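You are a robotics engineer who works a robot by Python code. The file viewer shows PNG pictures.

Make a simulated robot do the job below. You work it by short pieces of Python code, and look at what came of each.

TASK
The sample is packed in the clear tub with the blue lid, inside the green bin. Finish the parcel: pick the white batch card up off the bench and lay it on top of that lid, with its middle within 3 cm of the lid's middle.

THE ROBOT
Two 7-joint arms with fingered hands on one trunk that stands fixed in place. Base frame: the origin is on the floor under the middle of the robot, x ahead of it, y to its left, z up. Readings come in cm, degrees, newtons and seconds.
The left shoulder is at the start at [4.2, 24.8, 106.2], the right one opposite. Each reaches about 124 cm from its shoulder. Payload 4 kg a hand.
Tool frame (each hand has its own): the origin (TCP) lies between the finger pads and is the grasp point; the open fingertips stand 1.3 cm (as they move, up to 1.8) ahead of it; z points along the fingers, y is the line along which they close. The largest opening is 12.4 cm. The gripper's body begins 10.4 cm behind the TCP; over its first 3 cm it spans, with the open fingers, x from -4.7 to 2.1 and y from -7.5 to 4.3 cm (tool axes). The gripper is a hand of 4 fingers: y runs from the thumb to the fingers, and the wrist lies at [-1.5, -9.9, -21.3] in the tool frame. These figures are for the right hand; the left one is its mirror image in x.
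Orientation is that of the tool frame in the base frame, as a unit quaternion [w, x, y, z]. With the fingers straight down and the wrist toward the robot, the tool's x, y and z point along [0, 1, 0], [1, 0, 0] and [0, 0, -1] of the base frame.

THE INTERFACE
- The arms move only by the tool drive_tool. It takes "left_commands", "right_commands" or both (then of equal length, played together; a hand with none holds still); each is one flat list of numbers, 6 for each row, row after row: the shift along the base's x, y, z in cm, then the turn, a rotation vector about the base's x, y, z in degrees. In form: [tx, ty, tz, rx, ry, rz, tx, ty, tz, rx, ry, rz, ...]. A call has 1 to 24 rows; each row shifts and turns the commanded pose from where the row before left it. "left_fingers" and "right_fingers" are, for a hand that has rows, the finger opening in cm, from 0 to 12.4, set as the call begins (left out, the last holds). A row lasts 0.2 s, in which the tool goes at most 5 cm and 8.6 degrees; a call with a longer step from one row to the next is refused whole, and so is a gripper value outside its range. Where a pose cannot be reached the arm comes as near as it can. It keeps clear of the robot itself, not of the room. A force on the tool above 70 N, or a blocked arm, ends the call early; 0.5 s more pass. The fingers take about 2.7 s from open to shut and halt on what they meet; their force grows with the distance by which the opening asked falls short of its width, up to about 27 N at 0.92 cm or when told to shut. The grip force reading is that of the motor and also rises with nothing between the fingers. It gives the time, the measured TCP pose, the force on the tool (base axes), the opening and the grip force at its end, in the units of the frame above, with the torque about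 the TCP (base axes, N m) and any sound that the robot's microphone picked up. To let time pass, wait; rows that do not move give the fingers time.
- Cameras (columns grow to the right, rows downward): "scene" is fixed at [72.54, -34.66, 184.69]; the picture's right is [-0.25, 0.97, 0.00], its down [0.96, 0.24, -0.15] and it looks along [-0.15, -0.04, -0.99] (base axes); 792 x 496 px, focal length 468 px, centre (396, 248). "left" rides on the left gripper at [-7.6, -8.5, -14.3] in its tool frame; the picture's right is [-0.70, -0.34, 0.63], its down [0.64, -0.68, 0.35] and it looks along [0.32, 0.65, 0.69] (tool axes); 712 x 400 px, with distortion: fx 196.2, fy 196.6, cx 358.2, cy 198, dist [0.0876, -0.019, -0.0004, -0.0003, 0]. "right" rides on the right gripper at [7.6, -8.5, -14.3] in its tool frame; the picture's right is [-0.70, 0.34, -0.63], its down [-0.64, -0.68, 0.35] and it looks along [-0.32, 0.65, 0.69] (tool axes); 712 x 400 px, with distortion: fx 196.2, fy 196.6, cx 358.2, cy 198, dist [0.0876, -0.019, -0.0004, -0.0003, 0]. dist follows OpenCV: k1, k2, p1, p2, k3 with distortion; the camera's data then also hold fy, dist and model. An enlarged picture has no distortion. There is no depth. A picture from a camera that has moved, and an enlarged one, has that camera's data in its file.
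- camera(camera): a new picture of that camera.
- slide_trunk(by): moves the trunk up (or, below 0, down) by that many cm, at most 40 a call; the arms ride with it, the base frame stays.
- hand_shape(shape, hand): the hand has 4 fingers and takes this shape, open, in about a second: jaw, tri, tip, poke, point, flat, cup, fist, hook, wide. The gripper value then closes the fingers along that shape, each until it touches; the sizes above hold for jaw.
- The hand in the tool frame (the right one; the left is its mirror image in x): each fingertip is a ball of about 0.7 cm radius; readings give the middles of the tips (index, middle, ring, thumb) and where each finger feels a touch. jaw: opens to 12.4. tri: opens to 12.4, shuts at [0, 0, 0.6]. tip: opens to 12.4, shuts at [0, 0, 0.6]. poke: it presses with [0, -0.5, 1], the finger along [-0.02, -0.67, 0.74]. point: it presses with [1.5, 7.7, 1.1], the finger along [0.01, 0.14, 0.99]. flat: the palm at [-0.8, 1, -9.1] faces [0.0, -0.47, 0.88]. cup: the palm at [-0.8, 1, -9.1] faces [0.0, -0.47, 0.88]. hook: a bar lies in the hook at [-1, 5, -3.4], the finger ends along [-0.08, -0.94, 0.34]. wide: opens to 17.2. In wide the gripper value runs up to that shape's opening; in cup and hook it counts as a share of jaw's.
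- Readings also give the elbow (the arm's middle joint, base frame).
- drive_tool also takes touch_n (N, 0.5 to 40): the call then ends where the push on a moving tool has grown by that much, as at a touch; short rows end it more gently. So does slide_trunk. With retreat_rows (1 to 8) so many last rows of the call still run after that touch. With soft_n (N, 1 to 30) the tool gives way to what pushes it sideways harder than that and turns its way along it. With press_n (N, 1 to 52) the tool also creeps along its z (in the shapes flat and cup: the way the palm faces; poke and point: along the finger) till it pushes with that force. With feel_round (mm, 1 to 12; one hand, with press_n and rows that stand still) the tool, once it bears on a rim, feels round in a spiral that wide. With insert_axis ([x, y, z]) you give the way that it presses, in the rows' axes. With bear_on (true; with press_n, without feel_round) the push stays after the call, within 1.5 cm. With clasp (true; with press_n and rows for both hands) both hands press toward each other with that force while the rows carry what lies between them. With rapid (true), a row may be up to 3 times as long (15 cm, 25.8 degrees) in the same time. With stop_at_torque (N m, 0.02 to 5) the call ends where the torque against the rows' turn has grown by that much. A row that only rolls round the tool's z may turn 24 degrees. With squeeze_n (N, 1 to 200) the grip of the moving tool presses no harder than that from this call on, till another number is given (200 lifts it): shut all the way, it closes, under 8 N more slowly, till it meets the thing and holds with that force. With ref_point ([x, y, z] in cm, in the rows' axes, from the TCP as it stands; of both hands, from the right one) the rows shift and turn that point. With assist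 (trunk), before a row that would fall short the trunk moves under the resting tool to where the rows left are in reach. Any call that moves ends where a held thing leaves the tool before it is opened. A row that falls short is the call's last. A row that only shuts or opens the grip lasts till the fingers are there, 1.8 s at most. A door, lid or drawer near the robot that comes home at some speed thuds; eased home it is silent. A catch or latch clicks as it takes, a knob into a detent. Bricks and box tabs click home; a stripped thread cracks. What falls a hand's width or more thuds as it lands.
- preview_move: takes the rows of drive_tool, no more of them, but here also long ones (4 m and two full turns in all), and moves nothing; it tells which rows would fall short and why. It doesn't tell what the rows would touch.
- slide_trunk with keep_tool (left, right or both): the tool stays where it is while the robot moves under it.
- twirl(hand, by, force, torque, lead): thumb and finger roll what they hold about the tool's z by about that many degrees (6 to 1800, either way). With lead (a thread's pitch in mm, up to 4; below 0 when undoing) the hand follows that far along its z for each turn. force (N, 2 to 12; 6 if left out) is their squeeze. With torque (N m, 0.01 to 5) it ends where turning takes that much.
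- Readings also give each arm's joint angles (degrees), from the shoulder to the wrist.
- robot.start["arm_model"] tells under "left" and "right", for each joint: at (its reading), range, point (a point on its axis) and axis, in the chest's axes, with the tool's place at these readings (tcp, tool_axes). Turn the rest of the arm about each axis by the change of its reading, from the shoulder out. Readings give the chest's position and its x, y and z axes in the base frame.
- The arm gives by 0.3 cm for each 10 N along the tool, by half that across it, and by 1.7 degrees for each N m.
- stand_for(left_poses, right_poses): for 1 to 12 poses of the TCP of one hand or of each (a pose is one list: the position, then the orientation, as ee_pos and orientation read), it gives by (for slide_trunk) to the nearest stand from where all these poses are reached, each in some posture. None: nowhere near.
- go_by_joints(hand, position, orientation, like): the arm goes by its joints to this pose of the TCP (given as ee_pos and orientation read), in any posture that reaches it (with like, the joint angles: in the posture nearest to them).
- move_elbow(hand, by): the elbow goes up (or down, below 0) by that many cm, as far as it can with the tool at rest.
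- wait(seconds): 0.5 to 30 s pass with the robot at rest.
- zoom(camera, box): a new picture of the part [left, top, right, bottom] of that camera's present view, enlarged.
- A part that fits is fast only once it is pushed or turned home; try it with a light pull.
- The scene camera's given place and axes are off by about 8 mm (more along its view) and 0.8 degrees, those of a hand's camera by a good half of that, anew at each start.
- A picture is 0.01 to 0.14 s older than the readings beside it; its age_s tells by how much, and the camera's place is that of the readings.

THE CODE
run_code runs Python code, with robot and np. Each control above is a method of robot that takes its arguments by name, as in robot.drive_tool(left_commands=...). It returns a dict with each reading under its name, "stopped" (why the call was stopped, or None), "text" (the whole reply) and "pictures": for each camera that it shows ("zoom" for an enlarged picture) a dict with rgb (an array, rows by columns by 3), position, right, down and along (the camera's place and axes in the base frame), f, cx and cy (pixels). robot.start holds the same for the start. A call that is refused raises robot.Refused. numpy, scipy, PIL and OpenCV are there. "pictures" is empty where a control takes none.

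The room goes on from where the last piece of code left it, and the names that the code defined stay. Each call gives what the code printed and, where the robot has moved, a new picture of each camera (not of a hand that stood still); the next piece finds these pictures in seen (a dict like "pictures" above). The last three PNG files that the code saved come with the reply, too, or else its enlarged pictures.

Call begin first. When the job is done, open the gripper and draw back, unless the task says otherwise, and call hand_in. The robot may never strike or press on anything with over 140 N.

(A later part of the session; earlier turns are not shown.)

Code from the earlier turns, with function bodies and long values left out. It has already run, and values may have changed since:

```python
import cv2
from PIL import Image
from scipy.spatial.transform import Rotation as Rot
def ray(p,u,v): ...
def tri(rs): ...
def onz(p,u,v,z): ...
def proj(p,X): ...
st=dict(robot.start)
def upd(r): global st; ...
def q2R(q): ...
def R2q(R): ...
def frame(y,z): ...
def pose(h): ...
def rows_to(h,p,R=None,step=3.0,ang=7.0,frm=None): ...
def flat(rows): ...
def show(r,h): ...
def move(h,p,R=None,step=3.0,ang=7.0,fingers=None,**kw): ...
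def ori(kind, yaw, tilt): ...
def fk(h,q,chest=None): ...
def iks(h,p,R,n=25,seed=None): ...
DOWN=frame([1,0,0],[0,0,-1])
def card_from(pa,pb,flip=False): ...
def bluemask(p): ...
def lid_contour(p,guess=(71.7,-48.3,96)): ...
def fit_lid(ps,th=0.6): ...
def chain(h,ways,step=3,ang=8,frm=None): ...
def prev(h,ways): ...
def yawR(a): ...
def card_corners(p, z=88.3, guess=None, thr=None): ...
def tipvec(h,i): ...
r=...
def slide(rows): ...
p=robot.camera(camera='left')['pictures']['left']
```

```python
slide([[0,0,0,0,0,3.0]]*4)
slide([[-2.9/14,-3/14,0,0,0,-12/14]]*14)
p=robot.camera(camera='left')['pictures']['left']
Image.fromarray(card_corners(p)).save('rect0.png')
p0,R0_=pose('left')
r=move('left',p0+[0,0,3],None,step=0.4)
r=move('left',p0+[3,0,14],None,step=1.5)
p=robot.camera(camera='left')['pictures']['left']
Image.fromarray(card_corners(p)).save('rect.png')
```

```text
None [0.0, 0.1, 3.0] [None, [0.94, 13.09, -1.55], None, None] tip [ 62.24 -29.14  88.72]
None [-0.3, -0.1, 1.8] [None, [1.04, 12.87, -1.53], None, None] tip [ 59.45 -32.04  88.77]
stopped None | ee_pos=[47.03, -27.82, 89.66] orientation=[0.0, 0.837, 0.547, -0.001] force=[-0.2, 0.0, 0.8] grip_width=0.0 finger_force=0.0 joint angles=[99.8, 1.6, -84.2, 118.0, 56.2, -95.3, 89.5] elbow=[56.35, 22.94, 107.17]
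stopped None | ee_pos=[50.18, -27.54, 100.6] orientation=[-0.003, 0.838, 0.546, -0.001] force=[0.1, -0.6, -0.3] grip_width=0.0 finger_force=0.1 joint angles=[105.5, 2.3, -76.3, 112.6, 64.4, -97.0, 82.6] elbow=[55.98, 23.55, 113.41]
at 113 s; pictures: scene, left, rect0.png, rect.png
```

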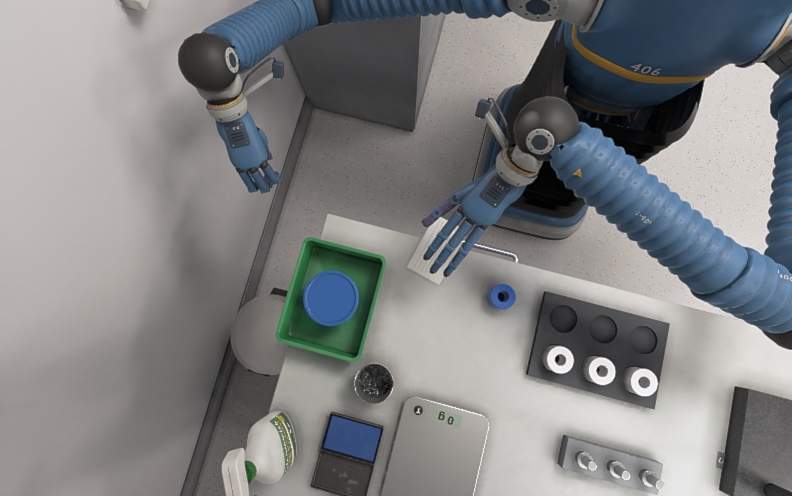

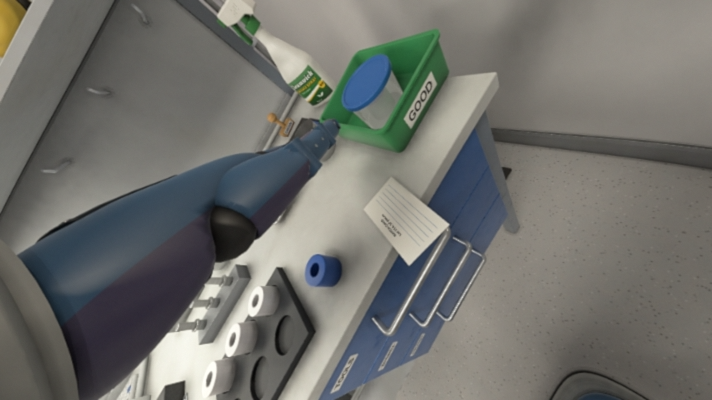

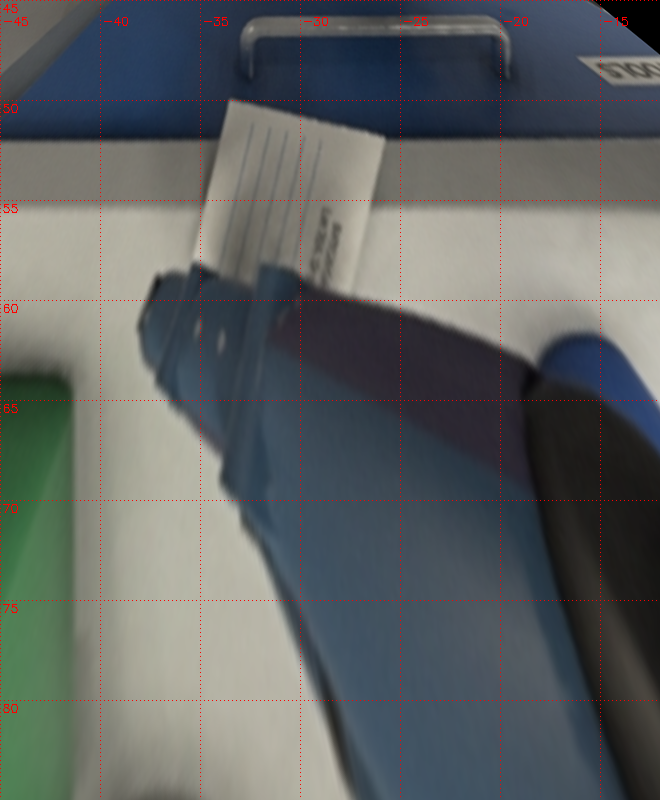

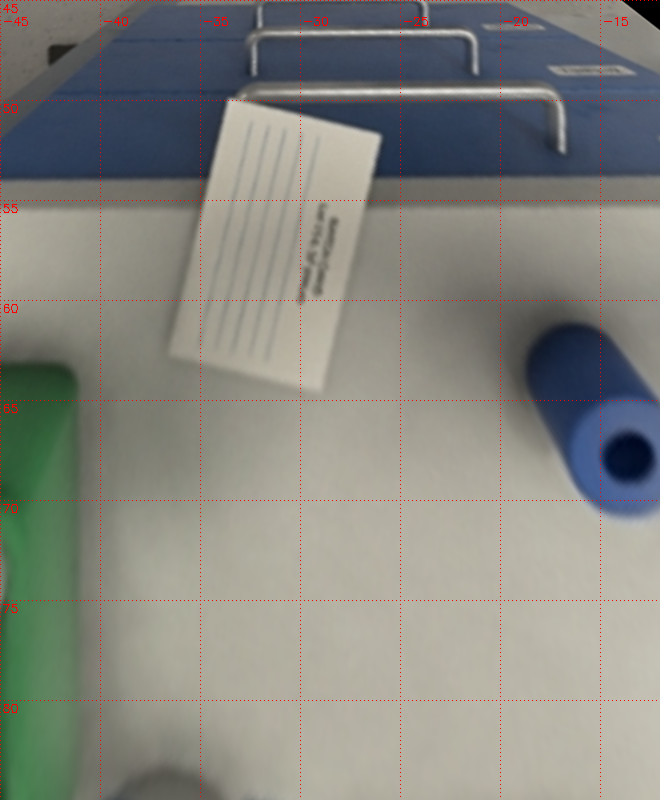

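```python
YAW=-28
r=move('left',[54,-28,110],yawR(YAW)*DOWN,step=2)
r=upd(robot.hand_shape(shape='jaw',hand='left'))
RA=ori('A',YAW,0);ax=RA.apply([0,0.6,0.8]);mid=Rot.from_rotvec(-ax*90,degrees=True)*RA
prev('left',[([54,-28,110],mid),([50,-28,106],RA),([46,-27,104],RA),([46,-27,88.3],RA),([52,-30,88.3],RA),([52,-30,104],RA),([67,-45,103],ori('A',YAW-8,15)),([67,-45,98],ori('A',YAW-8,35))])
r=move('left',[54,-28,110],mid,ang=6,fingers=3.5)
r=move('left',[50,-28,106],RA,ang=6)
print(r['left_fingertips'])
```

```text
stopped None | ee_pos=[54.09, -28.13, 110.18] orientation=[0.0, 0.856, 0.516, 0.001] force=[0.5, -0.1, -0.3] grip_width=0.0 finger_force=0.0 joint angles=[110.1, 2.4, -70.4, 104.5, 69.8, -96.0, 71.4] elbow=[54.93, 23.64, 117.85]
every row is in reach
left fingertips at the last pose, as now bent (base frame): [[64.5, -42.2, 92.0], [63.3, -43.5, 92.0], [62.1, -44.6, 92.2], [70.1, -47.2, 103.4]]
stopped None | ee_pos=[53.87, -28.11, 110.01] orientation=[-0.172, 0.858, -0.07, 0.478] force=[-0.2, 0.3, -0.2] grip_width=3.45 finger_force=0.0 joint angles=[122.9, 0.9, -84.6, 113.9, 61.0, -83.0, 0.9] elbow=[51.35, 21.9, 127.77]
stopped None | ee_pos=[49.88, -27.83, 105.83] orientation=[0.363, -0.365, 0.607, -0.606] force=[0.2, 0.2, -0.2] grip_width=3.45 finger_force=0.0 joint angles=[137.6, 0.4, -100.7, 126.8, 60.6, -70.7, -67.2] elbow=[45.13, 21.57, 138.05]
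[[-0.82, 2.4, 0.52], [0.94, 2.45, 0.5], [2.5, 2.42, 0.01], [0.06, -2.55, 0.67]]
at 123 s; pictures: scene, left
```

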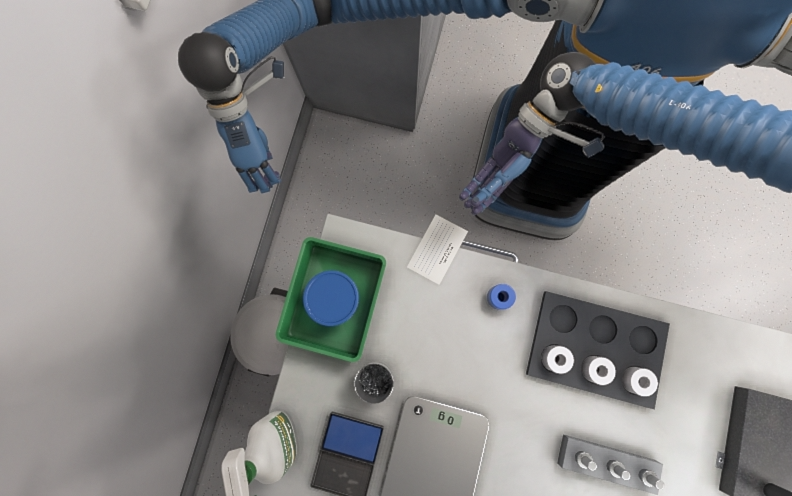

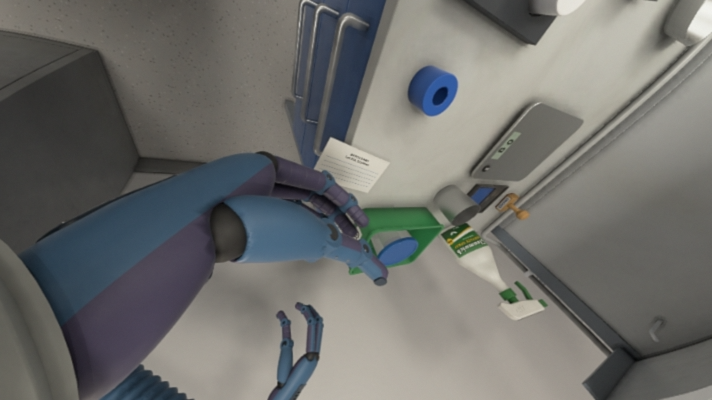

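```python
r=move('right',[54,-68,95],yawR(55)*DOWN,step=2,ang=5)
r=move('left',[46,-26.5,102],RA,step=2)
r=move('left',[46,-26.5,88.4],RA,step=1.5,touch_n=4)
r=upd(robot.wait(seconds=1));print(r['left_ee_pos'])
def look(cam,X,half=40,name=None):
    p=robot.camera(camera=cam)['pictures'][cam];u,v=proj(p,X);H,W=p['rgb'].shape[:2]
    hw=half*W/H
    u=np.clip(u,hw,W-hw);v=np.clip(v,half,H-half)
    return robot.zoom(camera=cam,box=[int(u-hw),int(v-half),int(u+hw),int(v+half)])['pictures']['zoom']
def upright(p,X,f=None,size=(900,600)):
    o=np.array(p['position']);a=np.array(X,float)-o;a/=np.linalg.norm(a)
    rt=np.cross(a,[0,0,1]);rt/=np.linalg.norm(rt);dn=np.cross(a,rt)
    f=f or p['f']*1.5;W,H=size
    U,V=np.meshgrid(np.arange(W),np.arange(H));Q=a+((U-W/2)/f)[...,None]*rt+((V-H/2)/f)[...,None]*dn
    c=np.stack([Q@p['right'],Q@p['down'],Q@p['along']],-1);x=c[...,0]/c[...,2];y=c[...,1]/c[...,2]
    if 'dist' in p:
        k1,k2,p1,p2,k3=p['dist'];r2=x*x+y*y;g=1+k1*r2+k2*r2**2;x,y=x*g,y*g;x[r2>4]=99
    im=cv2.remap(p['rgb'],(x*p['f']+p['cx']).astype(np.float32),(y*p.get('fy',p['f'])+p['cy']).astype(np.float32),cv2.INTER_CUBIC)
    return dict(rgb=im,position=o,right=rt,down=dn,along=a,f=f,cx=W/2,cy=H/2)
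def view(cam,X,half=45,name='v.png',mag=1.3):
    z=look(cam,X,half);u=upright(z,X,z['f']*mag);Image.fromarray(u['rgb']).save(name);return u
vr=view('right',[47,-28,88.4],name='vr.png')
vl=view('left',[50,-29,88.4],half=70,name='vl.png')
```

```text
stopped None | ee_pos=[53.84, -67.93, 95.16] orientation=[-0.002, 0.3, 0.954, 0.002] force=[-0.2, -0.5, 0.8] grip_width=2.86 finger_force=0.0 joint angles=[13.3, 71.3, 27.6, 101.0, 103.6, -98.1, -42.0] elbow=[8.53, -74.64, 91.32]
stopped None | ee_pos=[46.23, -26.61, 102.19] orientation=[-0.366, 0.363, -0.606, 0.606] force=[0.6, 0.9, 0.6] grip_width=3.45 finger_force=0.2 joint angles=[132.1, -1.5, -99.0, 131.5, 56.5, -78.9, -63.1] elbow=[47.9, 19.85, 133.75]
stopped None | ee_pos=[45.8, -26.38, 88.27] orientation=[-0.363, 0.363, -0.605, 0.608] force=[-0.1, 0.7, 0.2] grip_width=3.45 finger_force=0.1 joint angles=[99.3, -1.7, -100.4, 131.7, 31.8, -97.5, -74.0] elbow=[56.19, 19.62, 105.48]
[45.8, -26.38, 88.27]
at 133 s; pictures: scene, right, left, vr.png, vl.png
```

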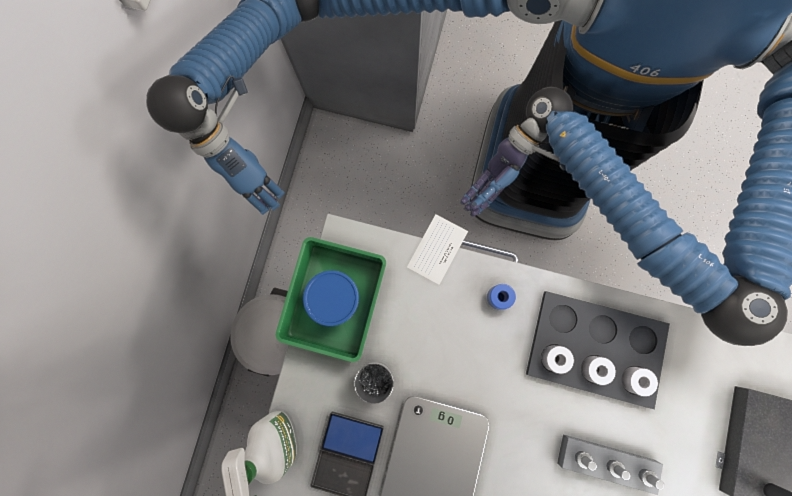

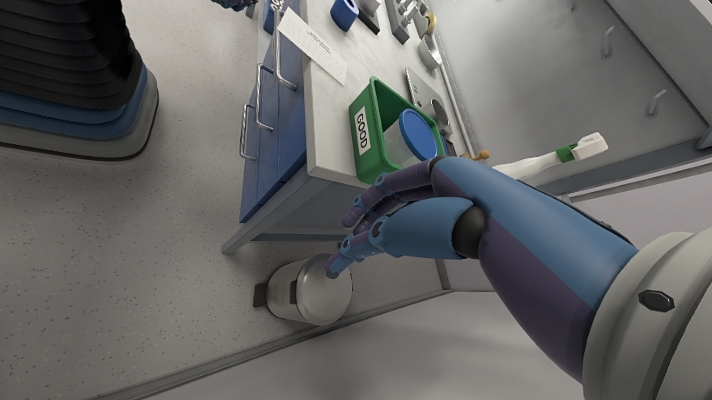

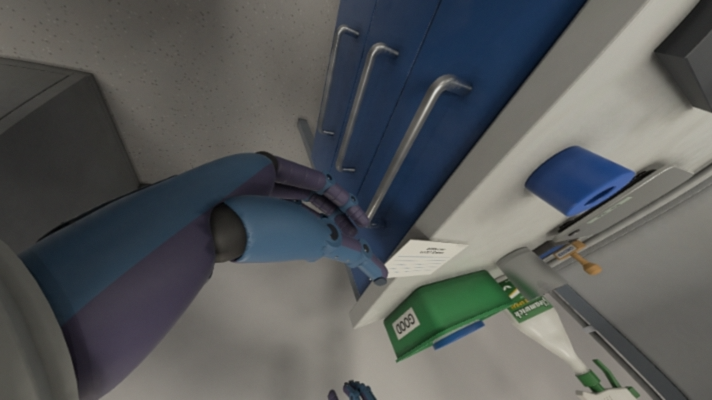

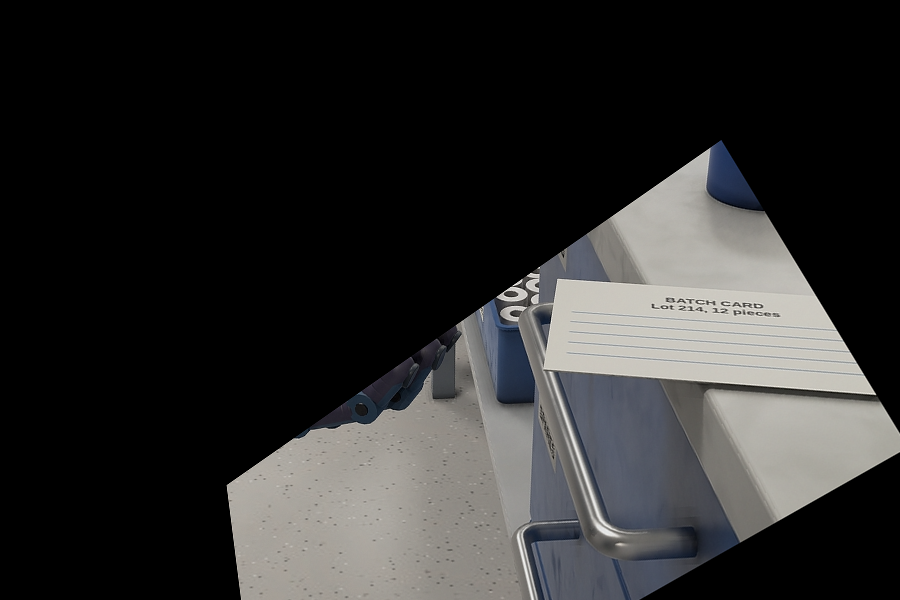

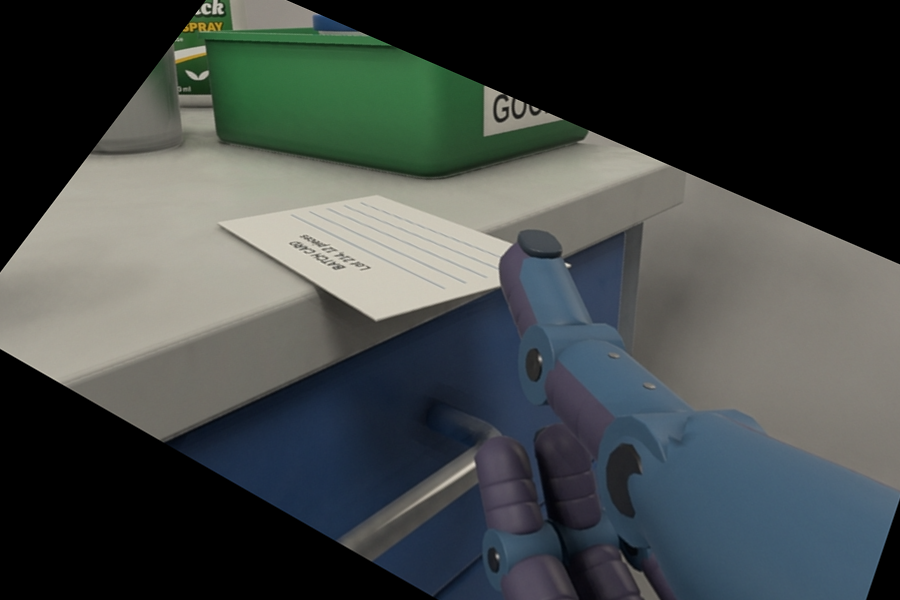

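```python
print('B now',onz(vl,378,320,88.2),'C',onz(vl,219,223,88.2),'D',onz(vl,378,195,88.2))
r=move('left',[51.7,-29.15,88.3],RA,step=0.4,touch_n=3)
r=upd(robot.wait(seconds=1));print(r['left_ee_pos'],r.get('left_touch'))
vr=view('right',[51,-30,88.4],half=35,name='vr.png')
vl=view('left',[53,-30,88.4],half=60,name='vl.png')
```

```text
B now [ 50.92 -26.87  88.2 ] C [ 63.18 -29.93  88.2 ] D [ 61.54 -37.58  88.2 ]
stopped None | ee_pos=[51.67, -29.04, 88.17] orientation=[-0.364, 0.364, -0.605, 0.608] force=[0.1, 0.4, 0.0] grip_width=3.45 finger_force=0.1 joint angles=[99.9, -0.2, -100.1, 124.8, 32.0, -90.4, -78.5] elbow=[56.06, 21.12, 105.99]
[51.63, -29.02, 88.17] None
at 137 s; pictures: scene, left, vr.png, vl.png
```

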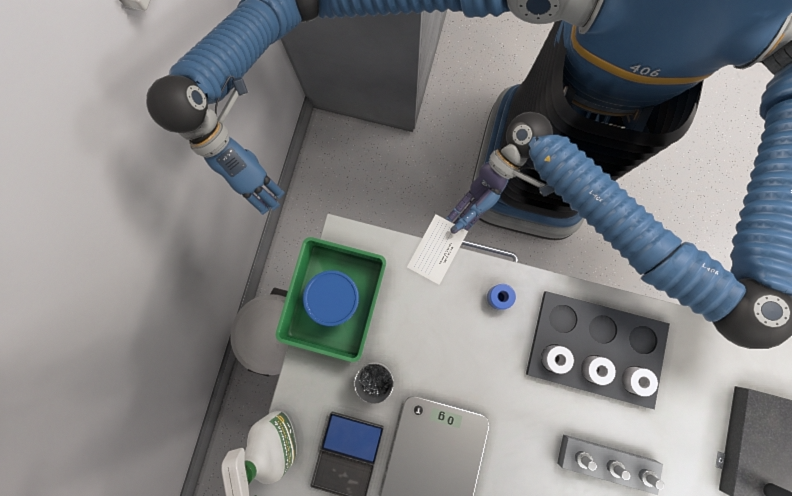

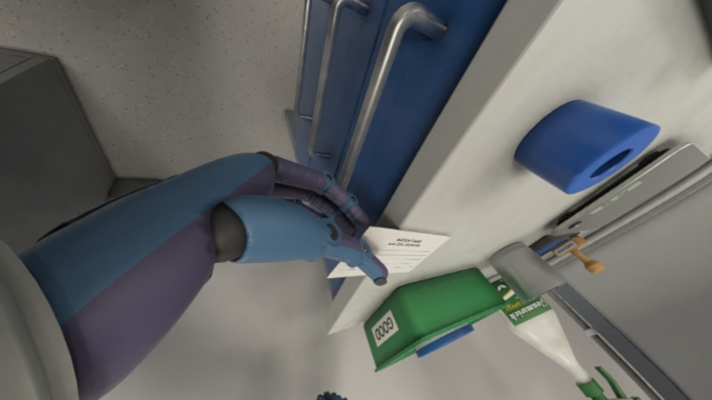

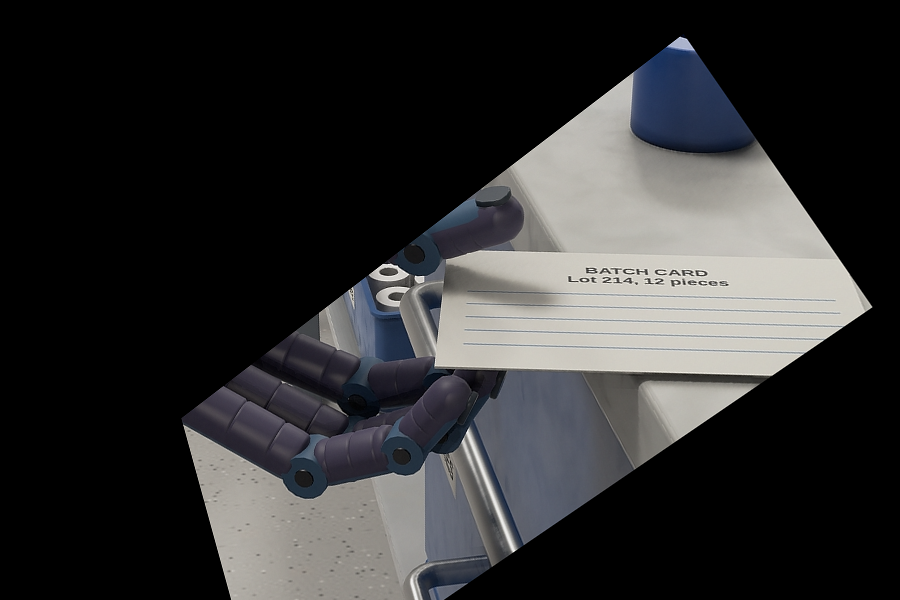

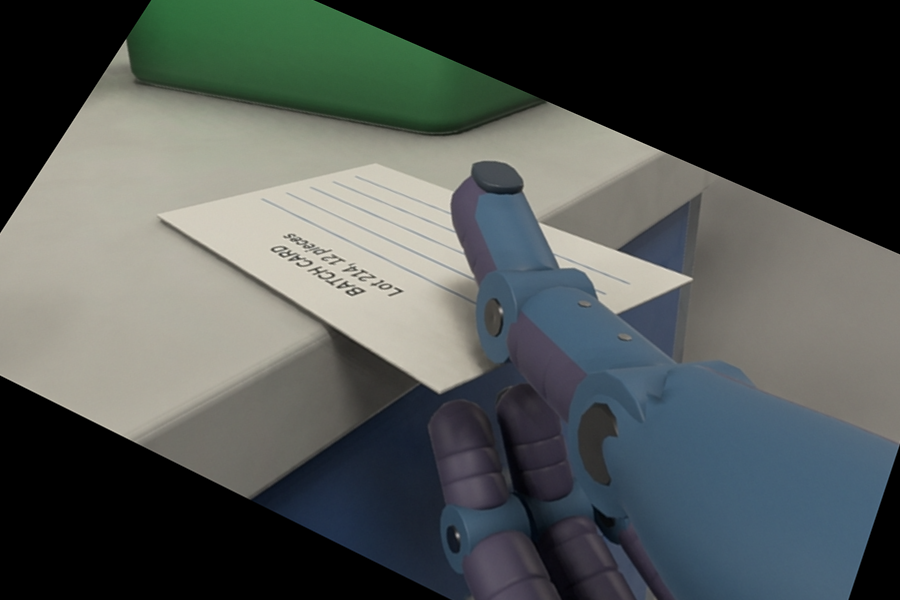

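```python
def totool(h,X): 
    p,Rr_=pose(h);return Rr_.inv().apply(np.array(X)-p)
def ontoolx(p,u,v,x,h='left'):
    o,d=ray(p,u,v);P,Rr_=pose(h);o=Rr_.inv().apply(o-P);d=Rr_.inv().apply(d);return o+d*(x-o[0])/d[0]
print(st['left_fingertips'])
print('thumb tip L',ontoolx(vl,483,205,0),'R',ontoolx(vr,500,215,0))
print('thumb DIP L',ontoolx(vl,494,318,-0.75),'R',ontoolx(vr,415,254,0.75))
print('thumb MCP L',ontoolx(vl,597,440,-0.9))
print('index tip L',ontoolx(vl,460,432,-0.82),'DIP',ontoolx(vl,453,540,-1.55))
print('ring tip R',ontoolx(vr,450,398,2.5),'DIP',ontoolx(vr,403,455,3.2),'PIP',ontoolx(vr,305,478,3.2))
for n,(u,v) in dict(A=(693,279),B=(440,392),C=(158,215),D=(377,163)).items():
    print(n,[totool('left',onz(vl,u,v,z)) for z in(88.2,87.8)])
print('A tri',tri([ray(vl,693,279),ray(vr,435,366)]),'B tri',tri([ray(vl,440,392),ray(vr,449,251)]))
```

```text
[[-0.77, 2.45, 0.52], [0.94, 2.45, 0.5], [2.5, 2.42, 0.01], [0.06, -2.55, 0.67]]
thumb tip L [ 0.   -3.11 -0.22] R [ 0.   -2.69  1.13]
thumb DIP L [-0.75 -1.69 -2.1 ] R [ 0.75 -1.42 -1.32]
thumb MCP L [-0.9  -1.27 -5.57]
index tip L [-0.82  1.45 -0.92] DIP [-1.55  3.1  -2.09]
ring tip R [2.5  2.37 0.3 ] DIP [ 3.2   4.2  -0.99] PIP [ 3.2   5.65 -4.26]
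A [array([ 6.26, -0.03,  0.52]), array([6.9 , 0.38, 1.21])]
B [array([-1.55, -0.04, -1.52]), array([-1.27,  0.37, -0.93])]
C [array([-4.72,  0.  , 11.  ]), array([-4.58,  0.41, 12.18])]
D [array([ 3.01,  0.01, 13.15]), array([ 3.5 ,  0.42, 14.43])]
A tri (array([ 49.36, -34.45,  88.5 ]), [0.37, 0.37]) B tri (array([ 51.33, -26.94,  88.37]), [0.34, 0.34])
at 137 s; pictures: none, as the robot has not moved
```

```python
r=move('left',[47.3,-26.9,88.3],RA,step=0.8)
r=move('right',[54,-66,92],yawR(80)*DOWN,step=2,ang=5)
vr0=view('right',[45,-26,88.4],half=45,name='vr0.png',mag=1.1)
r=upd(robot.drive_tool(left_commands=[0]*6*6,left_fingers=0.3))
print(r['left_fingertips'],r['left_grip_width'])
vr=view('right',[45,-26,88.4],half=45,name='vr.png',mag=1.1)
vl=view('left',[47,-27,88.4],half=60,name='vl.png')
```

```text
stopped None | ee_pos=[47.42, -27.11, 88.34] orientation=[-0.365, 0.365, -0.605, 0.606] force=[-0.7, 0.2, 0.4] grip_width=3.45 finger_force=0.0 joint angles=[99.7, -1.2, -100.0, 129.9, 32.3, -95.8, -75.1] elbow=[56.15, 19.91, 105.9]
stopped None | ee_pos=[54.28, -65.84, 91.96] orientation=[0.003, 0.087, 0.996, 0.001] force=[-0.3, 0.0, 1.3] grip_width=2.86 finger_force=0.1 joint angles=[15.9, 76.6, 15.3, 98.4, 115.0, -99.8, -64.3] elbow=[8.88, -75.64, 95.22]
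[[-0.74, 0.89, 0.49], [0.9, 0.76, 0.57], [2.5, 1.03, -0.06], [-0.02, -0.92, 0.59]] 0.36
at 143 s; pictures: scene, right, left, vr0.png, vr.png, vl.png
```

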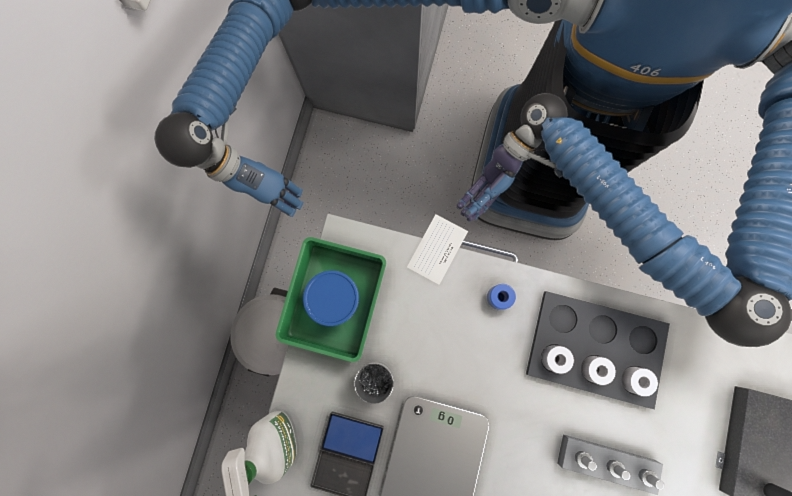

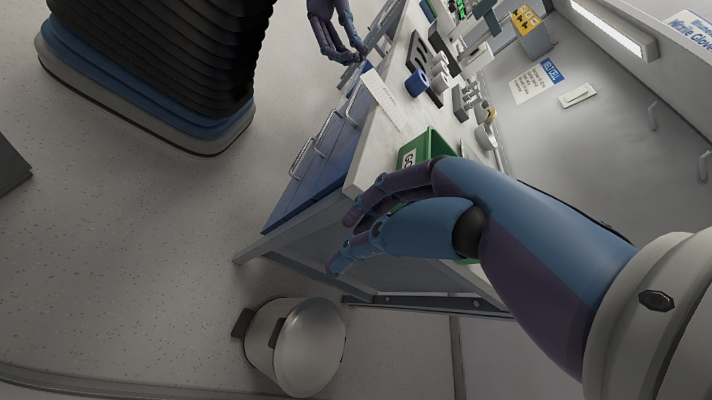

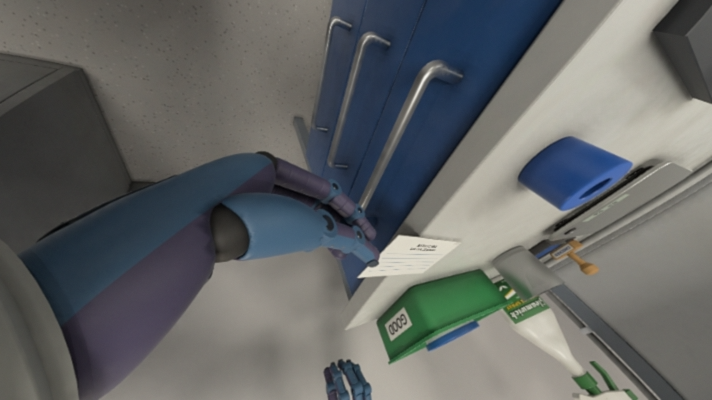

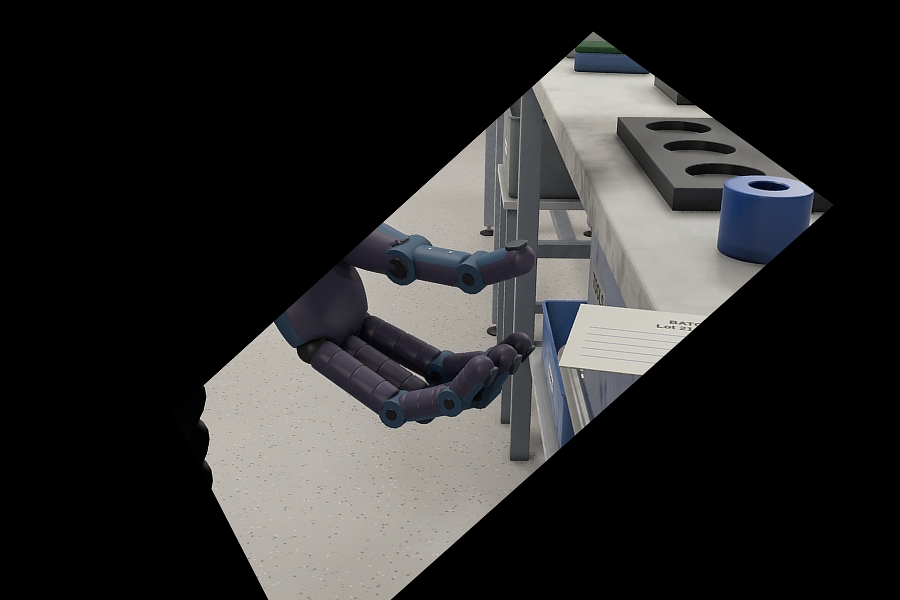

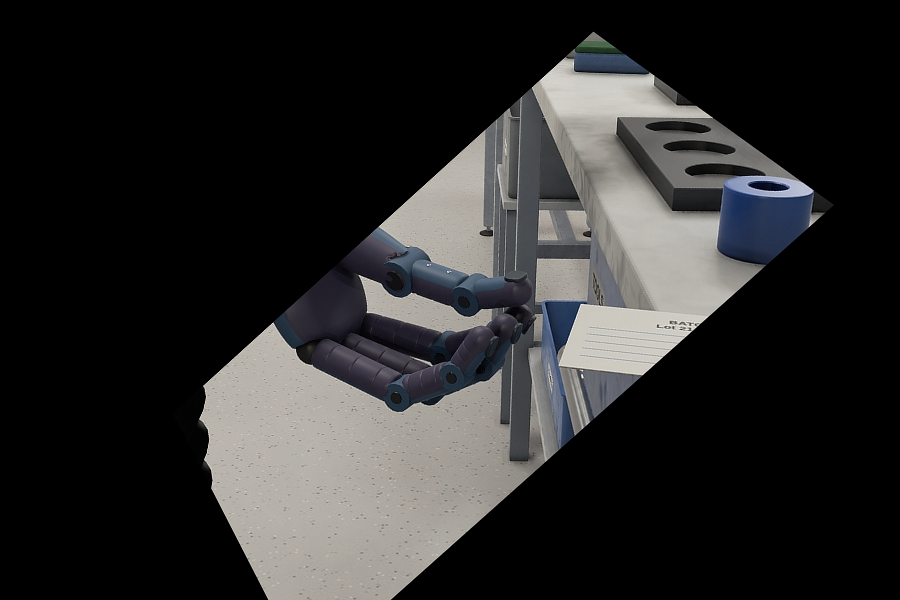

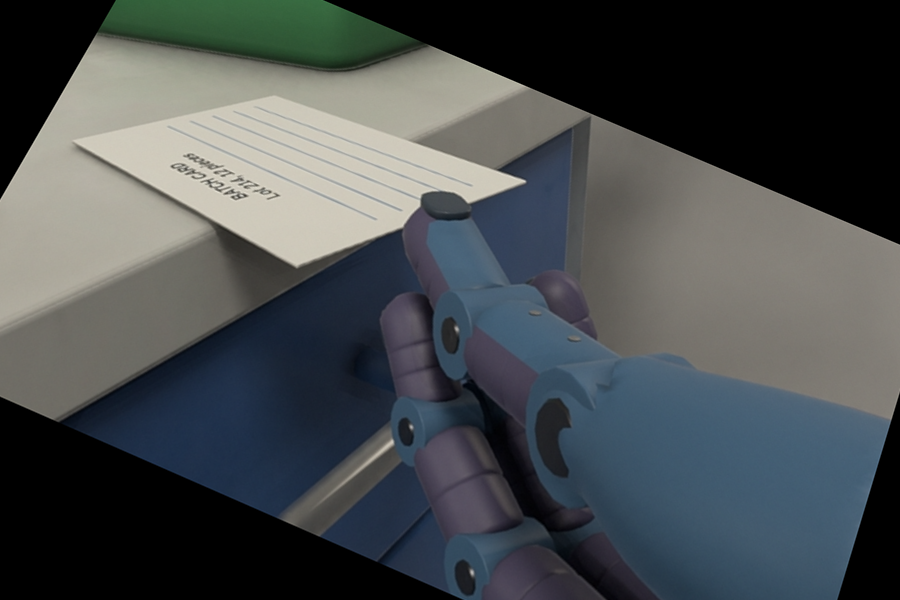

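```python
RP=ori('A',YAW,18)
prev('left',[([47.4,-27.1,88.45],RP),([51.85,-29.15,88.45],RP),([51.85,-29.15,104],RP)])
r=move('left',[47.4,-27.0,88.45],RP,step=0.8,ang=3,fingers=2.6)
r=upd(robot.wait(seconds=0.5))
r=move('left',[51.85,-29.15,88.45],RP,step=0.4,touch_n=3)
r=upd(robot.wait(seconds=0.5))
r=move('left',[51.85,-29.15,88.45],RP,step=0.4)
r=upd(robot.drive_tool(left_commands=[0]*6*4,left_fingers=1.2))
print(r['left_ee_pos'],r['left_fingertips'],r['left_grip_width'],r.get('left_touch'))
vr=view('right',[52,-29,88.4],half=34,name='vr.png',mag=1.1)
vl=view('left',[53,-30,88.4],half=60,name='vl.png')
```

```text
every row is in reach
left fingertips at the last pose, as now bent (base frame): [[52.4, -28.4, 103.1], [51.6, -29.9, 103.2], [50.4, -31.1, 103.1], [52.6, -29.4, 104.7]]
stopped None | ee_pos=[47.35, -26.93, 88.56] orientation=[0.301, -0.415, 0.694, -0.506] force=[0.4, -0.4, -0.2] grip_width=2.5 finger_force=0.1 joint angles=[98.7, 0.5, -91.3, 126.3, 53.8, -93.5, -83.2] elbow=[56.1, 21.85, 105.66]
stopped None | ee_pos=[51.91, -29.12, 88.35] orientation=[0.301, -0.418, 0.693, -0.504] force=[0.1, -0.3, -0.2] grip_width=2.5 finger_force=0.1 joint angles=[98.7, 0.7, -91.2, 120.3, 54.0, -89.9, -87.9] elbow=[56.38, 21.89, 105.67]
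stopped None | ee_pos=[51.89, -29.02, 88.47] orientation=[0.301, -0.418, 0.693, -0.504] force=[0.7, 0.0, 0.1] grip_width=2.5 finger_force=0.0 joint angles=[98.7, 0.7, -91.2, 120.4, 54.0, -89.9, -87.8] elbow=[55.85, 21.58, 105.88]
[51.86, -29.05, 88.48] [[-0.81, 1.22, 0.44], [0.84, 1.31, 0.54], [2.52, 1.41, 0.0], [0.02, -1.3, 0.67]] 1.3 None
at 151 s; pictures: scene, left, vr.png, vl.png
```

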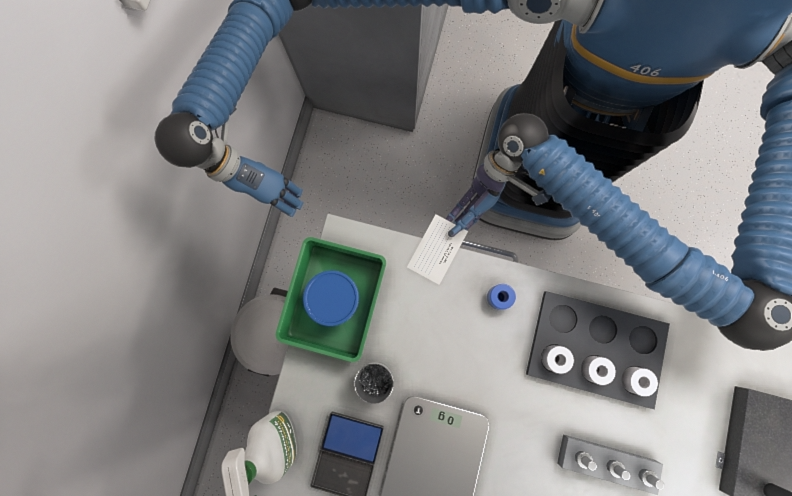

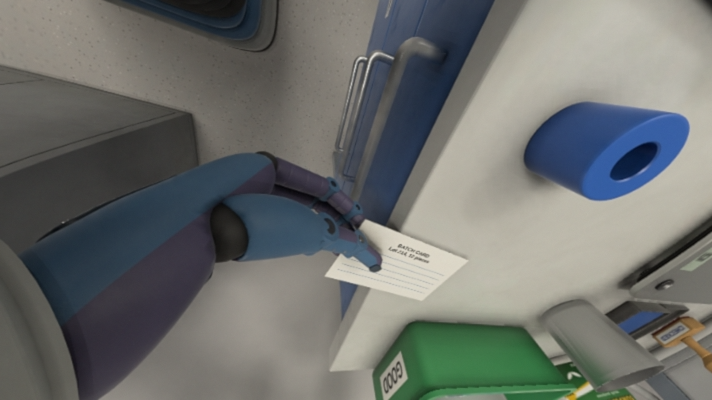

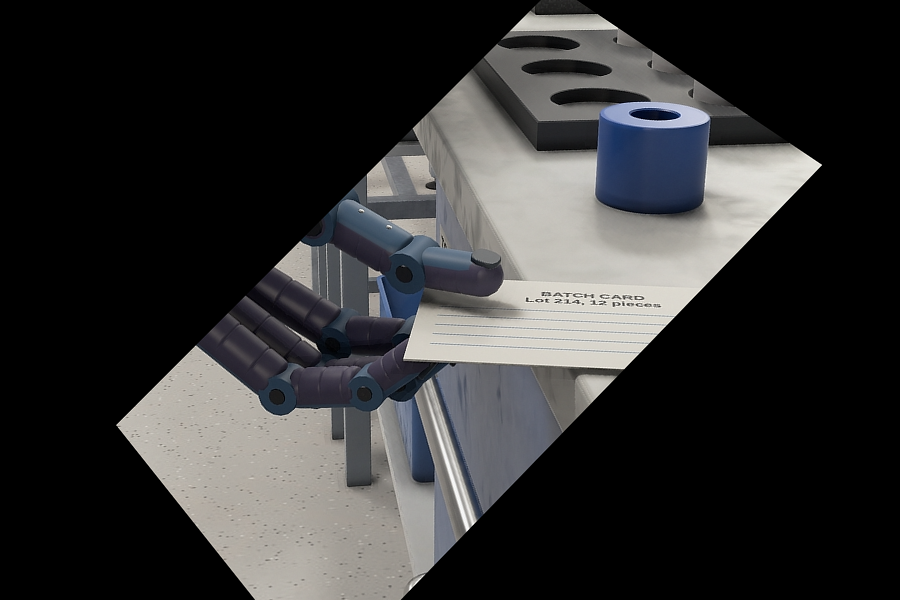

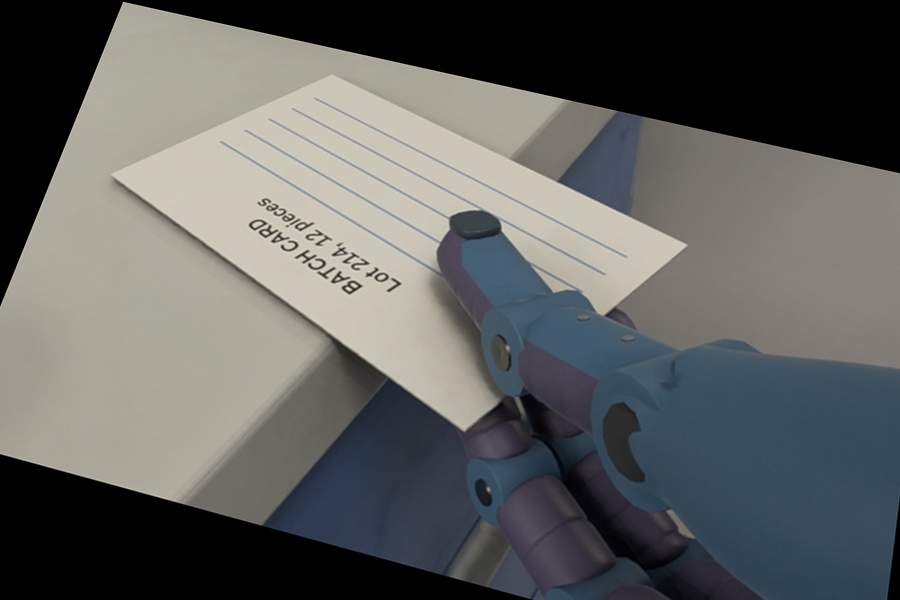

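```python
r=upd(robot.drive_tool(left_commands=[0]*6*10,left_fingers=0,squeeze_n=7))
r=upd(robot.wait(seconds=1))
print(r['left_ee_pos'],r['left_fingertips'],r['left_grip_width'],r['left_finger_force'],r.get('left_touch'),r['left_force'])
vr=view('right',[54,-29,88.4],half=34,name='vr.png',mag=1.1)
vl=view('left',[53,-30,88.4],half=60,name='vl.png')
```

```text
[51.87, -29.05, 88.51] [[-0.78, 0.87, 0.42], [0.89, 0.63, 0.34], [2.59, 0.35, 0.04], [0.06, -0.8, 0.47]] 0.12 6.8 [[-0.84, 0.33, 0.3], [0.84, 0.03, 0.21], [2.42, -0.12, -0.05], [-0.02, -0.12, 0.54]] [0.0, -0.2, 1.1]
at 155 s; pictures: scene, left, vr.png, vl.png
```

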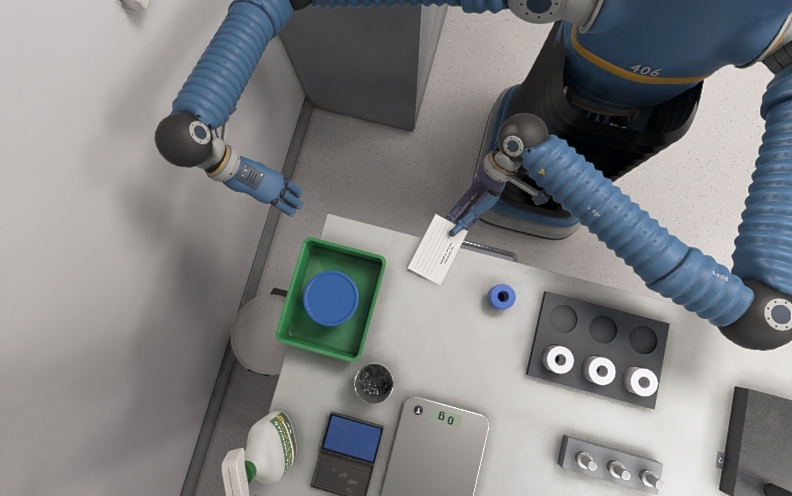

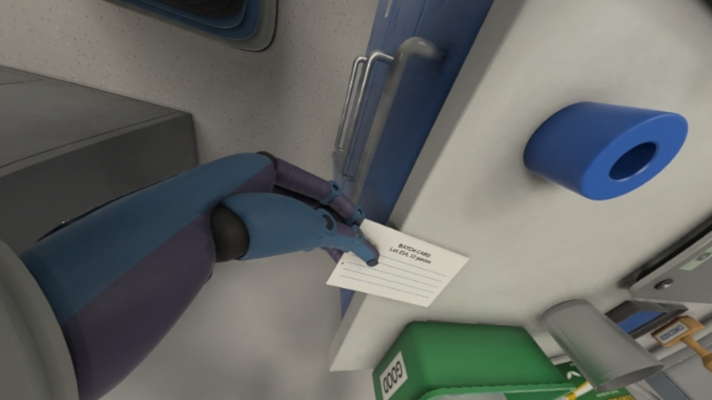

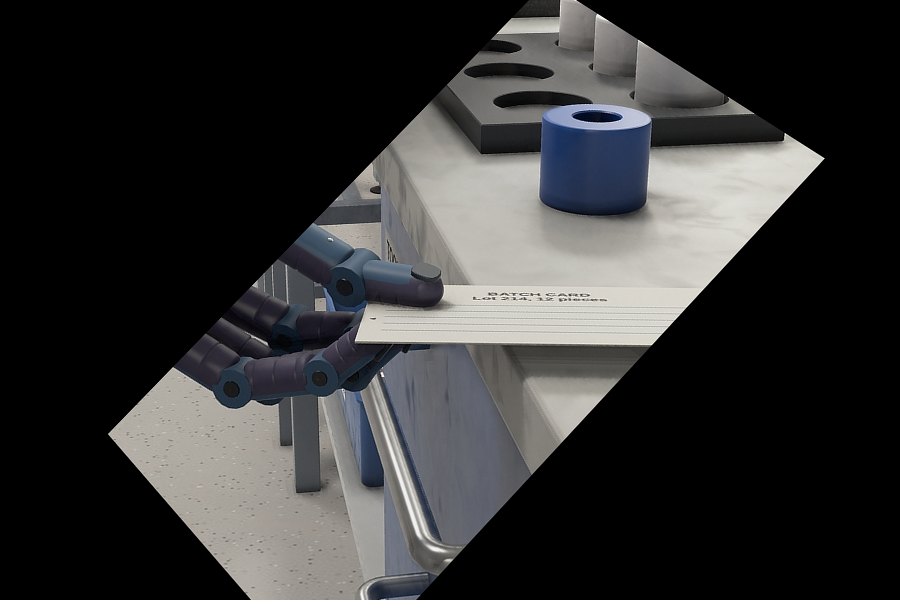

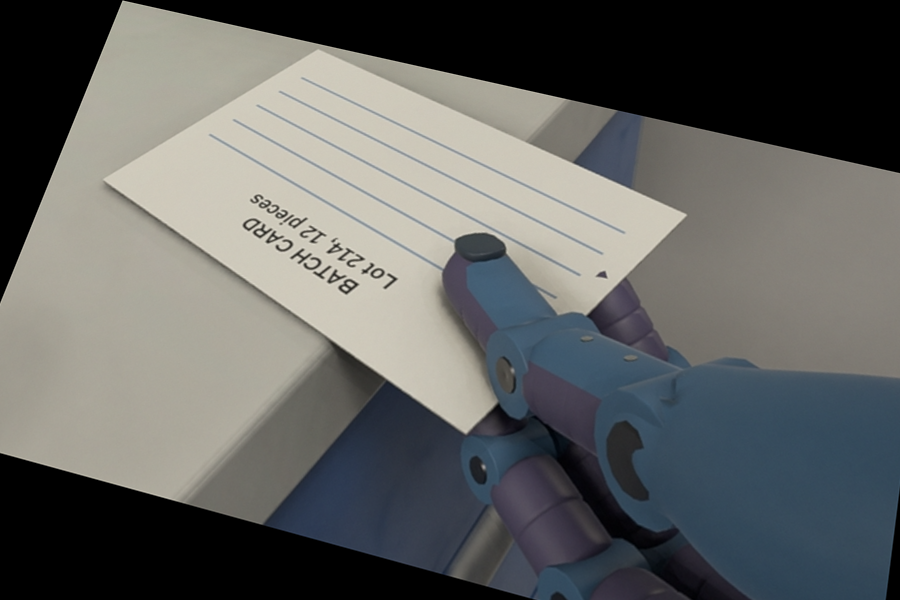

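```python
r=move('left',[52.3,-29.3,92.5],RP,step=0.4)
r=upd(robot.wait(seconds=1))
print(r['left_ee_pos'],r['left_fingertips'],r['left_grip_width'],r['left_finger_force'],r.get('left_touch'),r['left_force'])
vr=view('right',[56,-31,92.4],half=40,name='vr.png',mag=1.0)
vl=view('left',[55,-31,92.4],half=60,name='vl.png')
```

```text
stopped None | ee_pos=[52.42, -29.38, 92.43] orientation=[0.304, -0.416, 0.693, -0.504] force=[0.0, -0.8, -0.7] grip_width=0.3 finger_force=7.2 joint angles=[101.2, 0.6, -88.1, 119.8, 57.4, -91.2, -89.3] elbow=[56.14, 21.41, 108.16]
[52.42, -29.38, 92.41] [[-0.84, 0.8, 0.5], [0.89, 0.63, 0.34], [2.52, 0.41, -0.01], [-0.05, -0.76, 0.65]] 0.3 6.9 [[-0.78, 0.41, 0.32], [0.83, 0.09, 0.29], [2.42, -0.08, -0.01], [0.06, 0.03, 0.24]] [0.1, -0.7, 0.1]
at 158 s; pictures: scene, left, vr.png, vl.png
```

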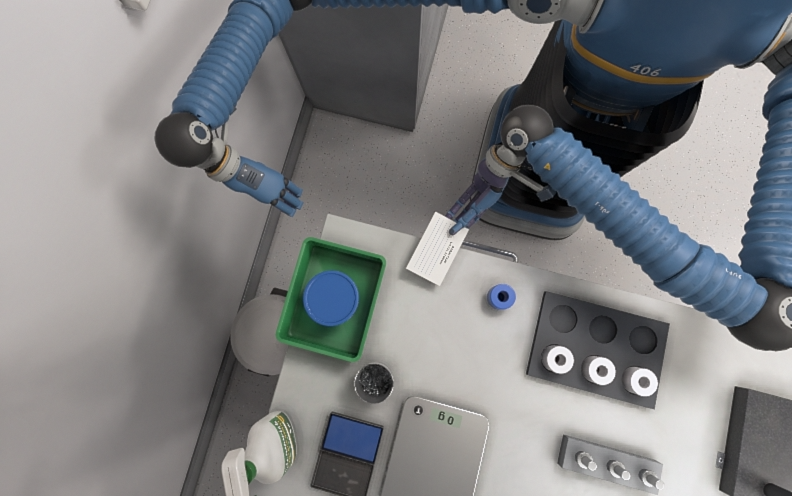

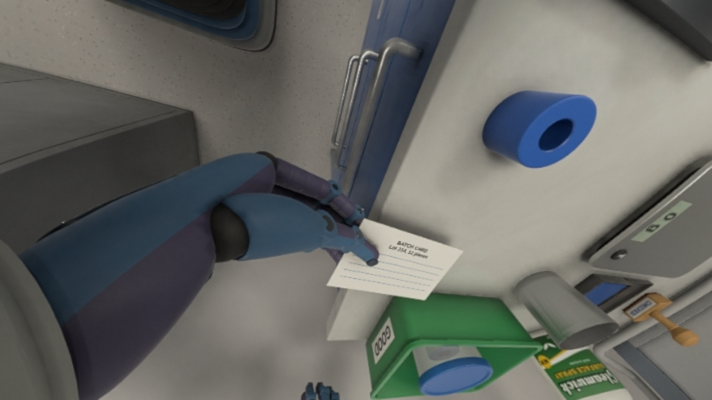

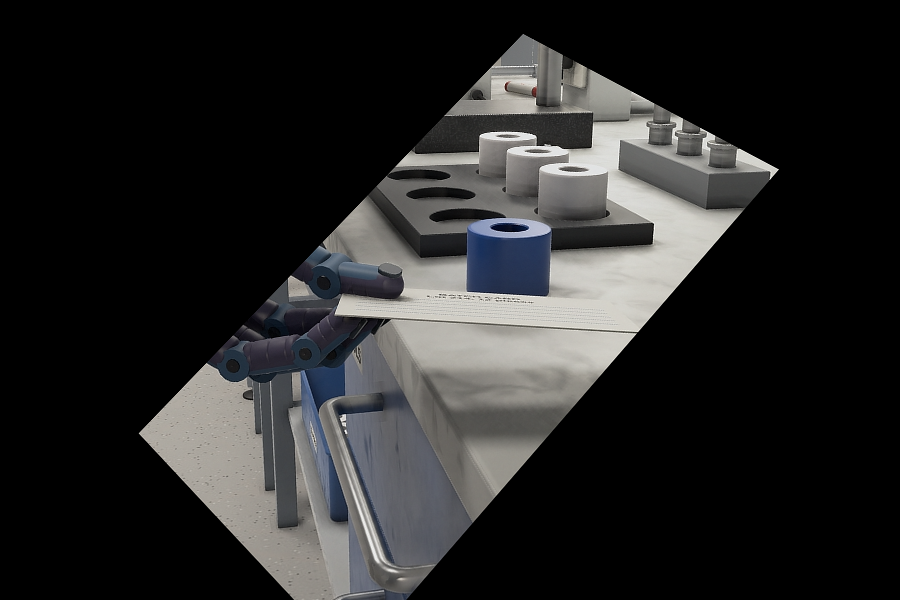

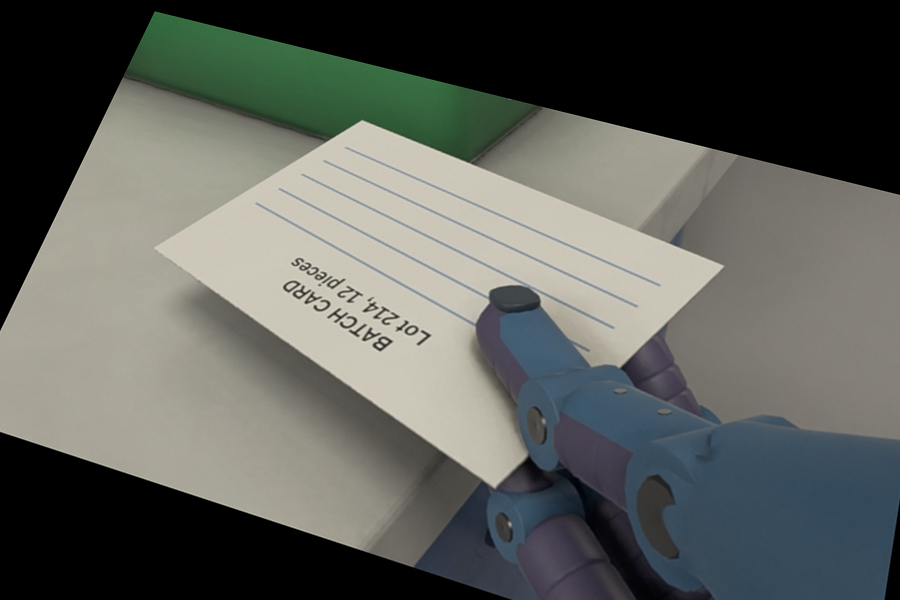

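```python
CW,CL=7.62,12.7
OBJ=np.array([[-CL/2,-CW/2,0],[-CL/2,CW/2,0],[CL/2,CW/2,0],[CL/2,-CW/2,0]])
def pnp(p,pts):
    K=np.array([[p['f'],0,p['cx']],[0,p.get('fy',p['f']),p['cy']],[0,0,1]])
    ok,rv,tv=cv2.solvePnP(OBJ,np.array(pts,float),K,np.array(p.get('dist',np.zeros(5)),float),flags=cv2.SOLVEPNP_SQPNP)
    err=np.abs(cv2.projectPoints(OBJ,rv,tv,K,np.array(p.get('dist',np.zeros(5)),float))[0][:,0]-pts).max()
    M=np.c_[p['right'],p['down'],p['along']]
    return M@tv[:,0]+p['position'],Rot.from_matrix(M@cv2.Rodrigues(rv)[0]),err
c,Rc,e=pnp(vl,[(724,266),(496,488),(154,249),(362,121)])
print(c,Rc.as_euler('ZYX',degrees=True),e)
P,Rt=pose('left');c_t=Rt.inv().apply(c-P);Rc_t=Rt.inv()*Rc
print('in tool',c_t,Rc_t.as_matrix(),'corners',c_t+Rc_t.apply(OBJ))
r=move('left',[55,-31,104],RP,step=1.0)
print(r['left_grip_width'],r['left_finger_force'],r.get('left_touch'))
```

```text
[ 56.65 -31.81  92.54] [-12.82   4.06  -8.86] 0.35348835395154765
in tool [ 0.15 -1.61  4.6 ] [[-0.26 -0.95 -0.17]
 [-0.23  0.23 -0.95]
 [ 0.94 -0.21 -0.28]] corners [[ 5.44 -1.06 -0.56]
 [-1.8   0.71 -2.16]
 [-5.13 -2.17  9.76]
 [ 2.11 -3.94 11.35]]
stopped None | ee_pos=[54.85, -30.99, 104.05] orientation=[0.304, -0.416, 0.694, -0.503] force=[0.9, 0.9, 0.2] grip_width=0.05 finger_force=6.7 joint angles=[107.6, -0.2, -79.2, 113.5, 67.0, -93.5, -95.9] elbow=[55.25, 21.08, 114.66]
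0.05 6.7 [[-0.83, 0.35, 0.43], [0.79, 0.06, 0.33], [2.39, -0.1, -0.15], [0.09, -0.04, 0.2]]
at 161 s; pictures: scene, left
```

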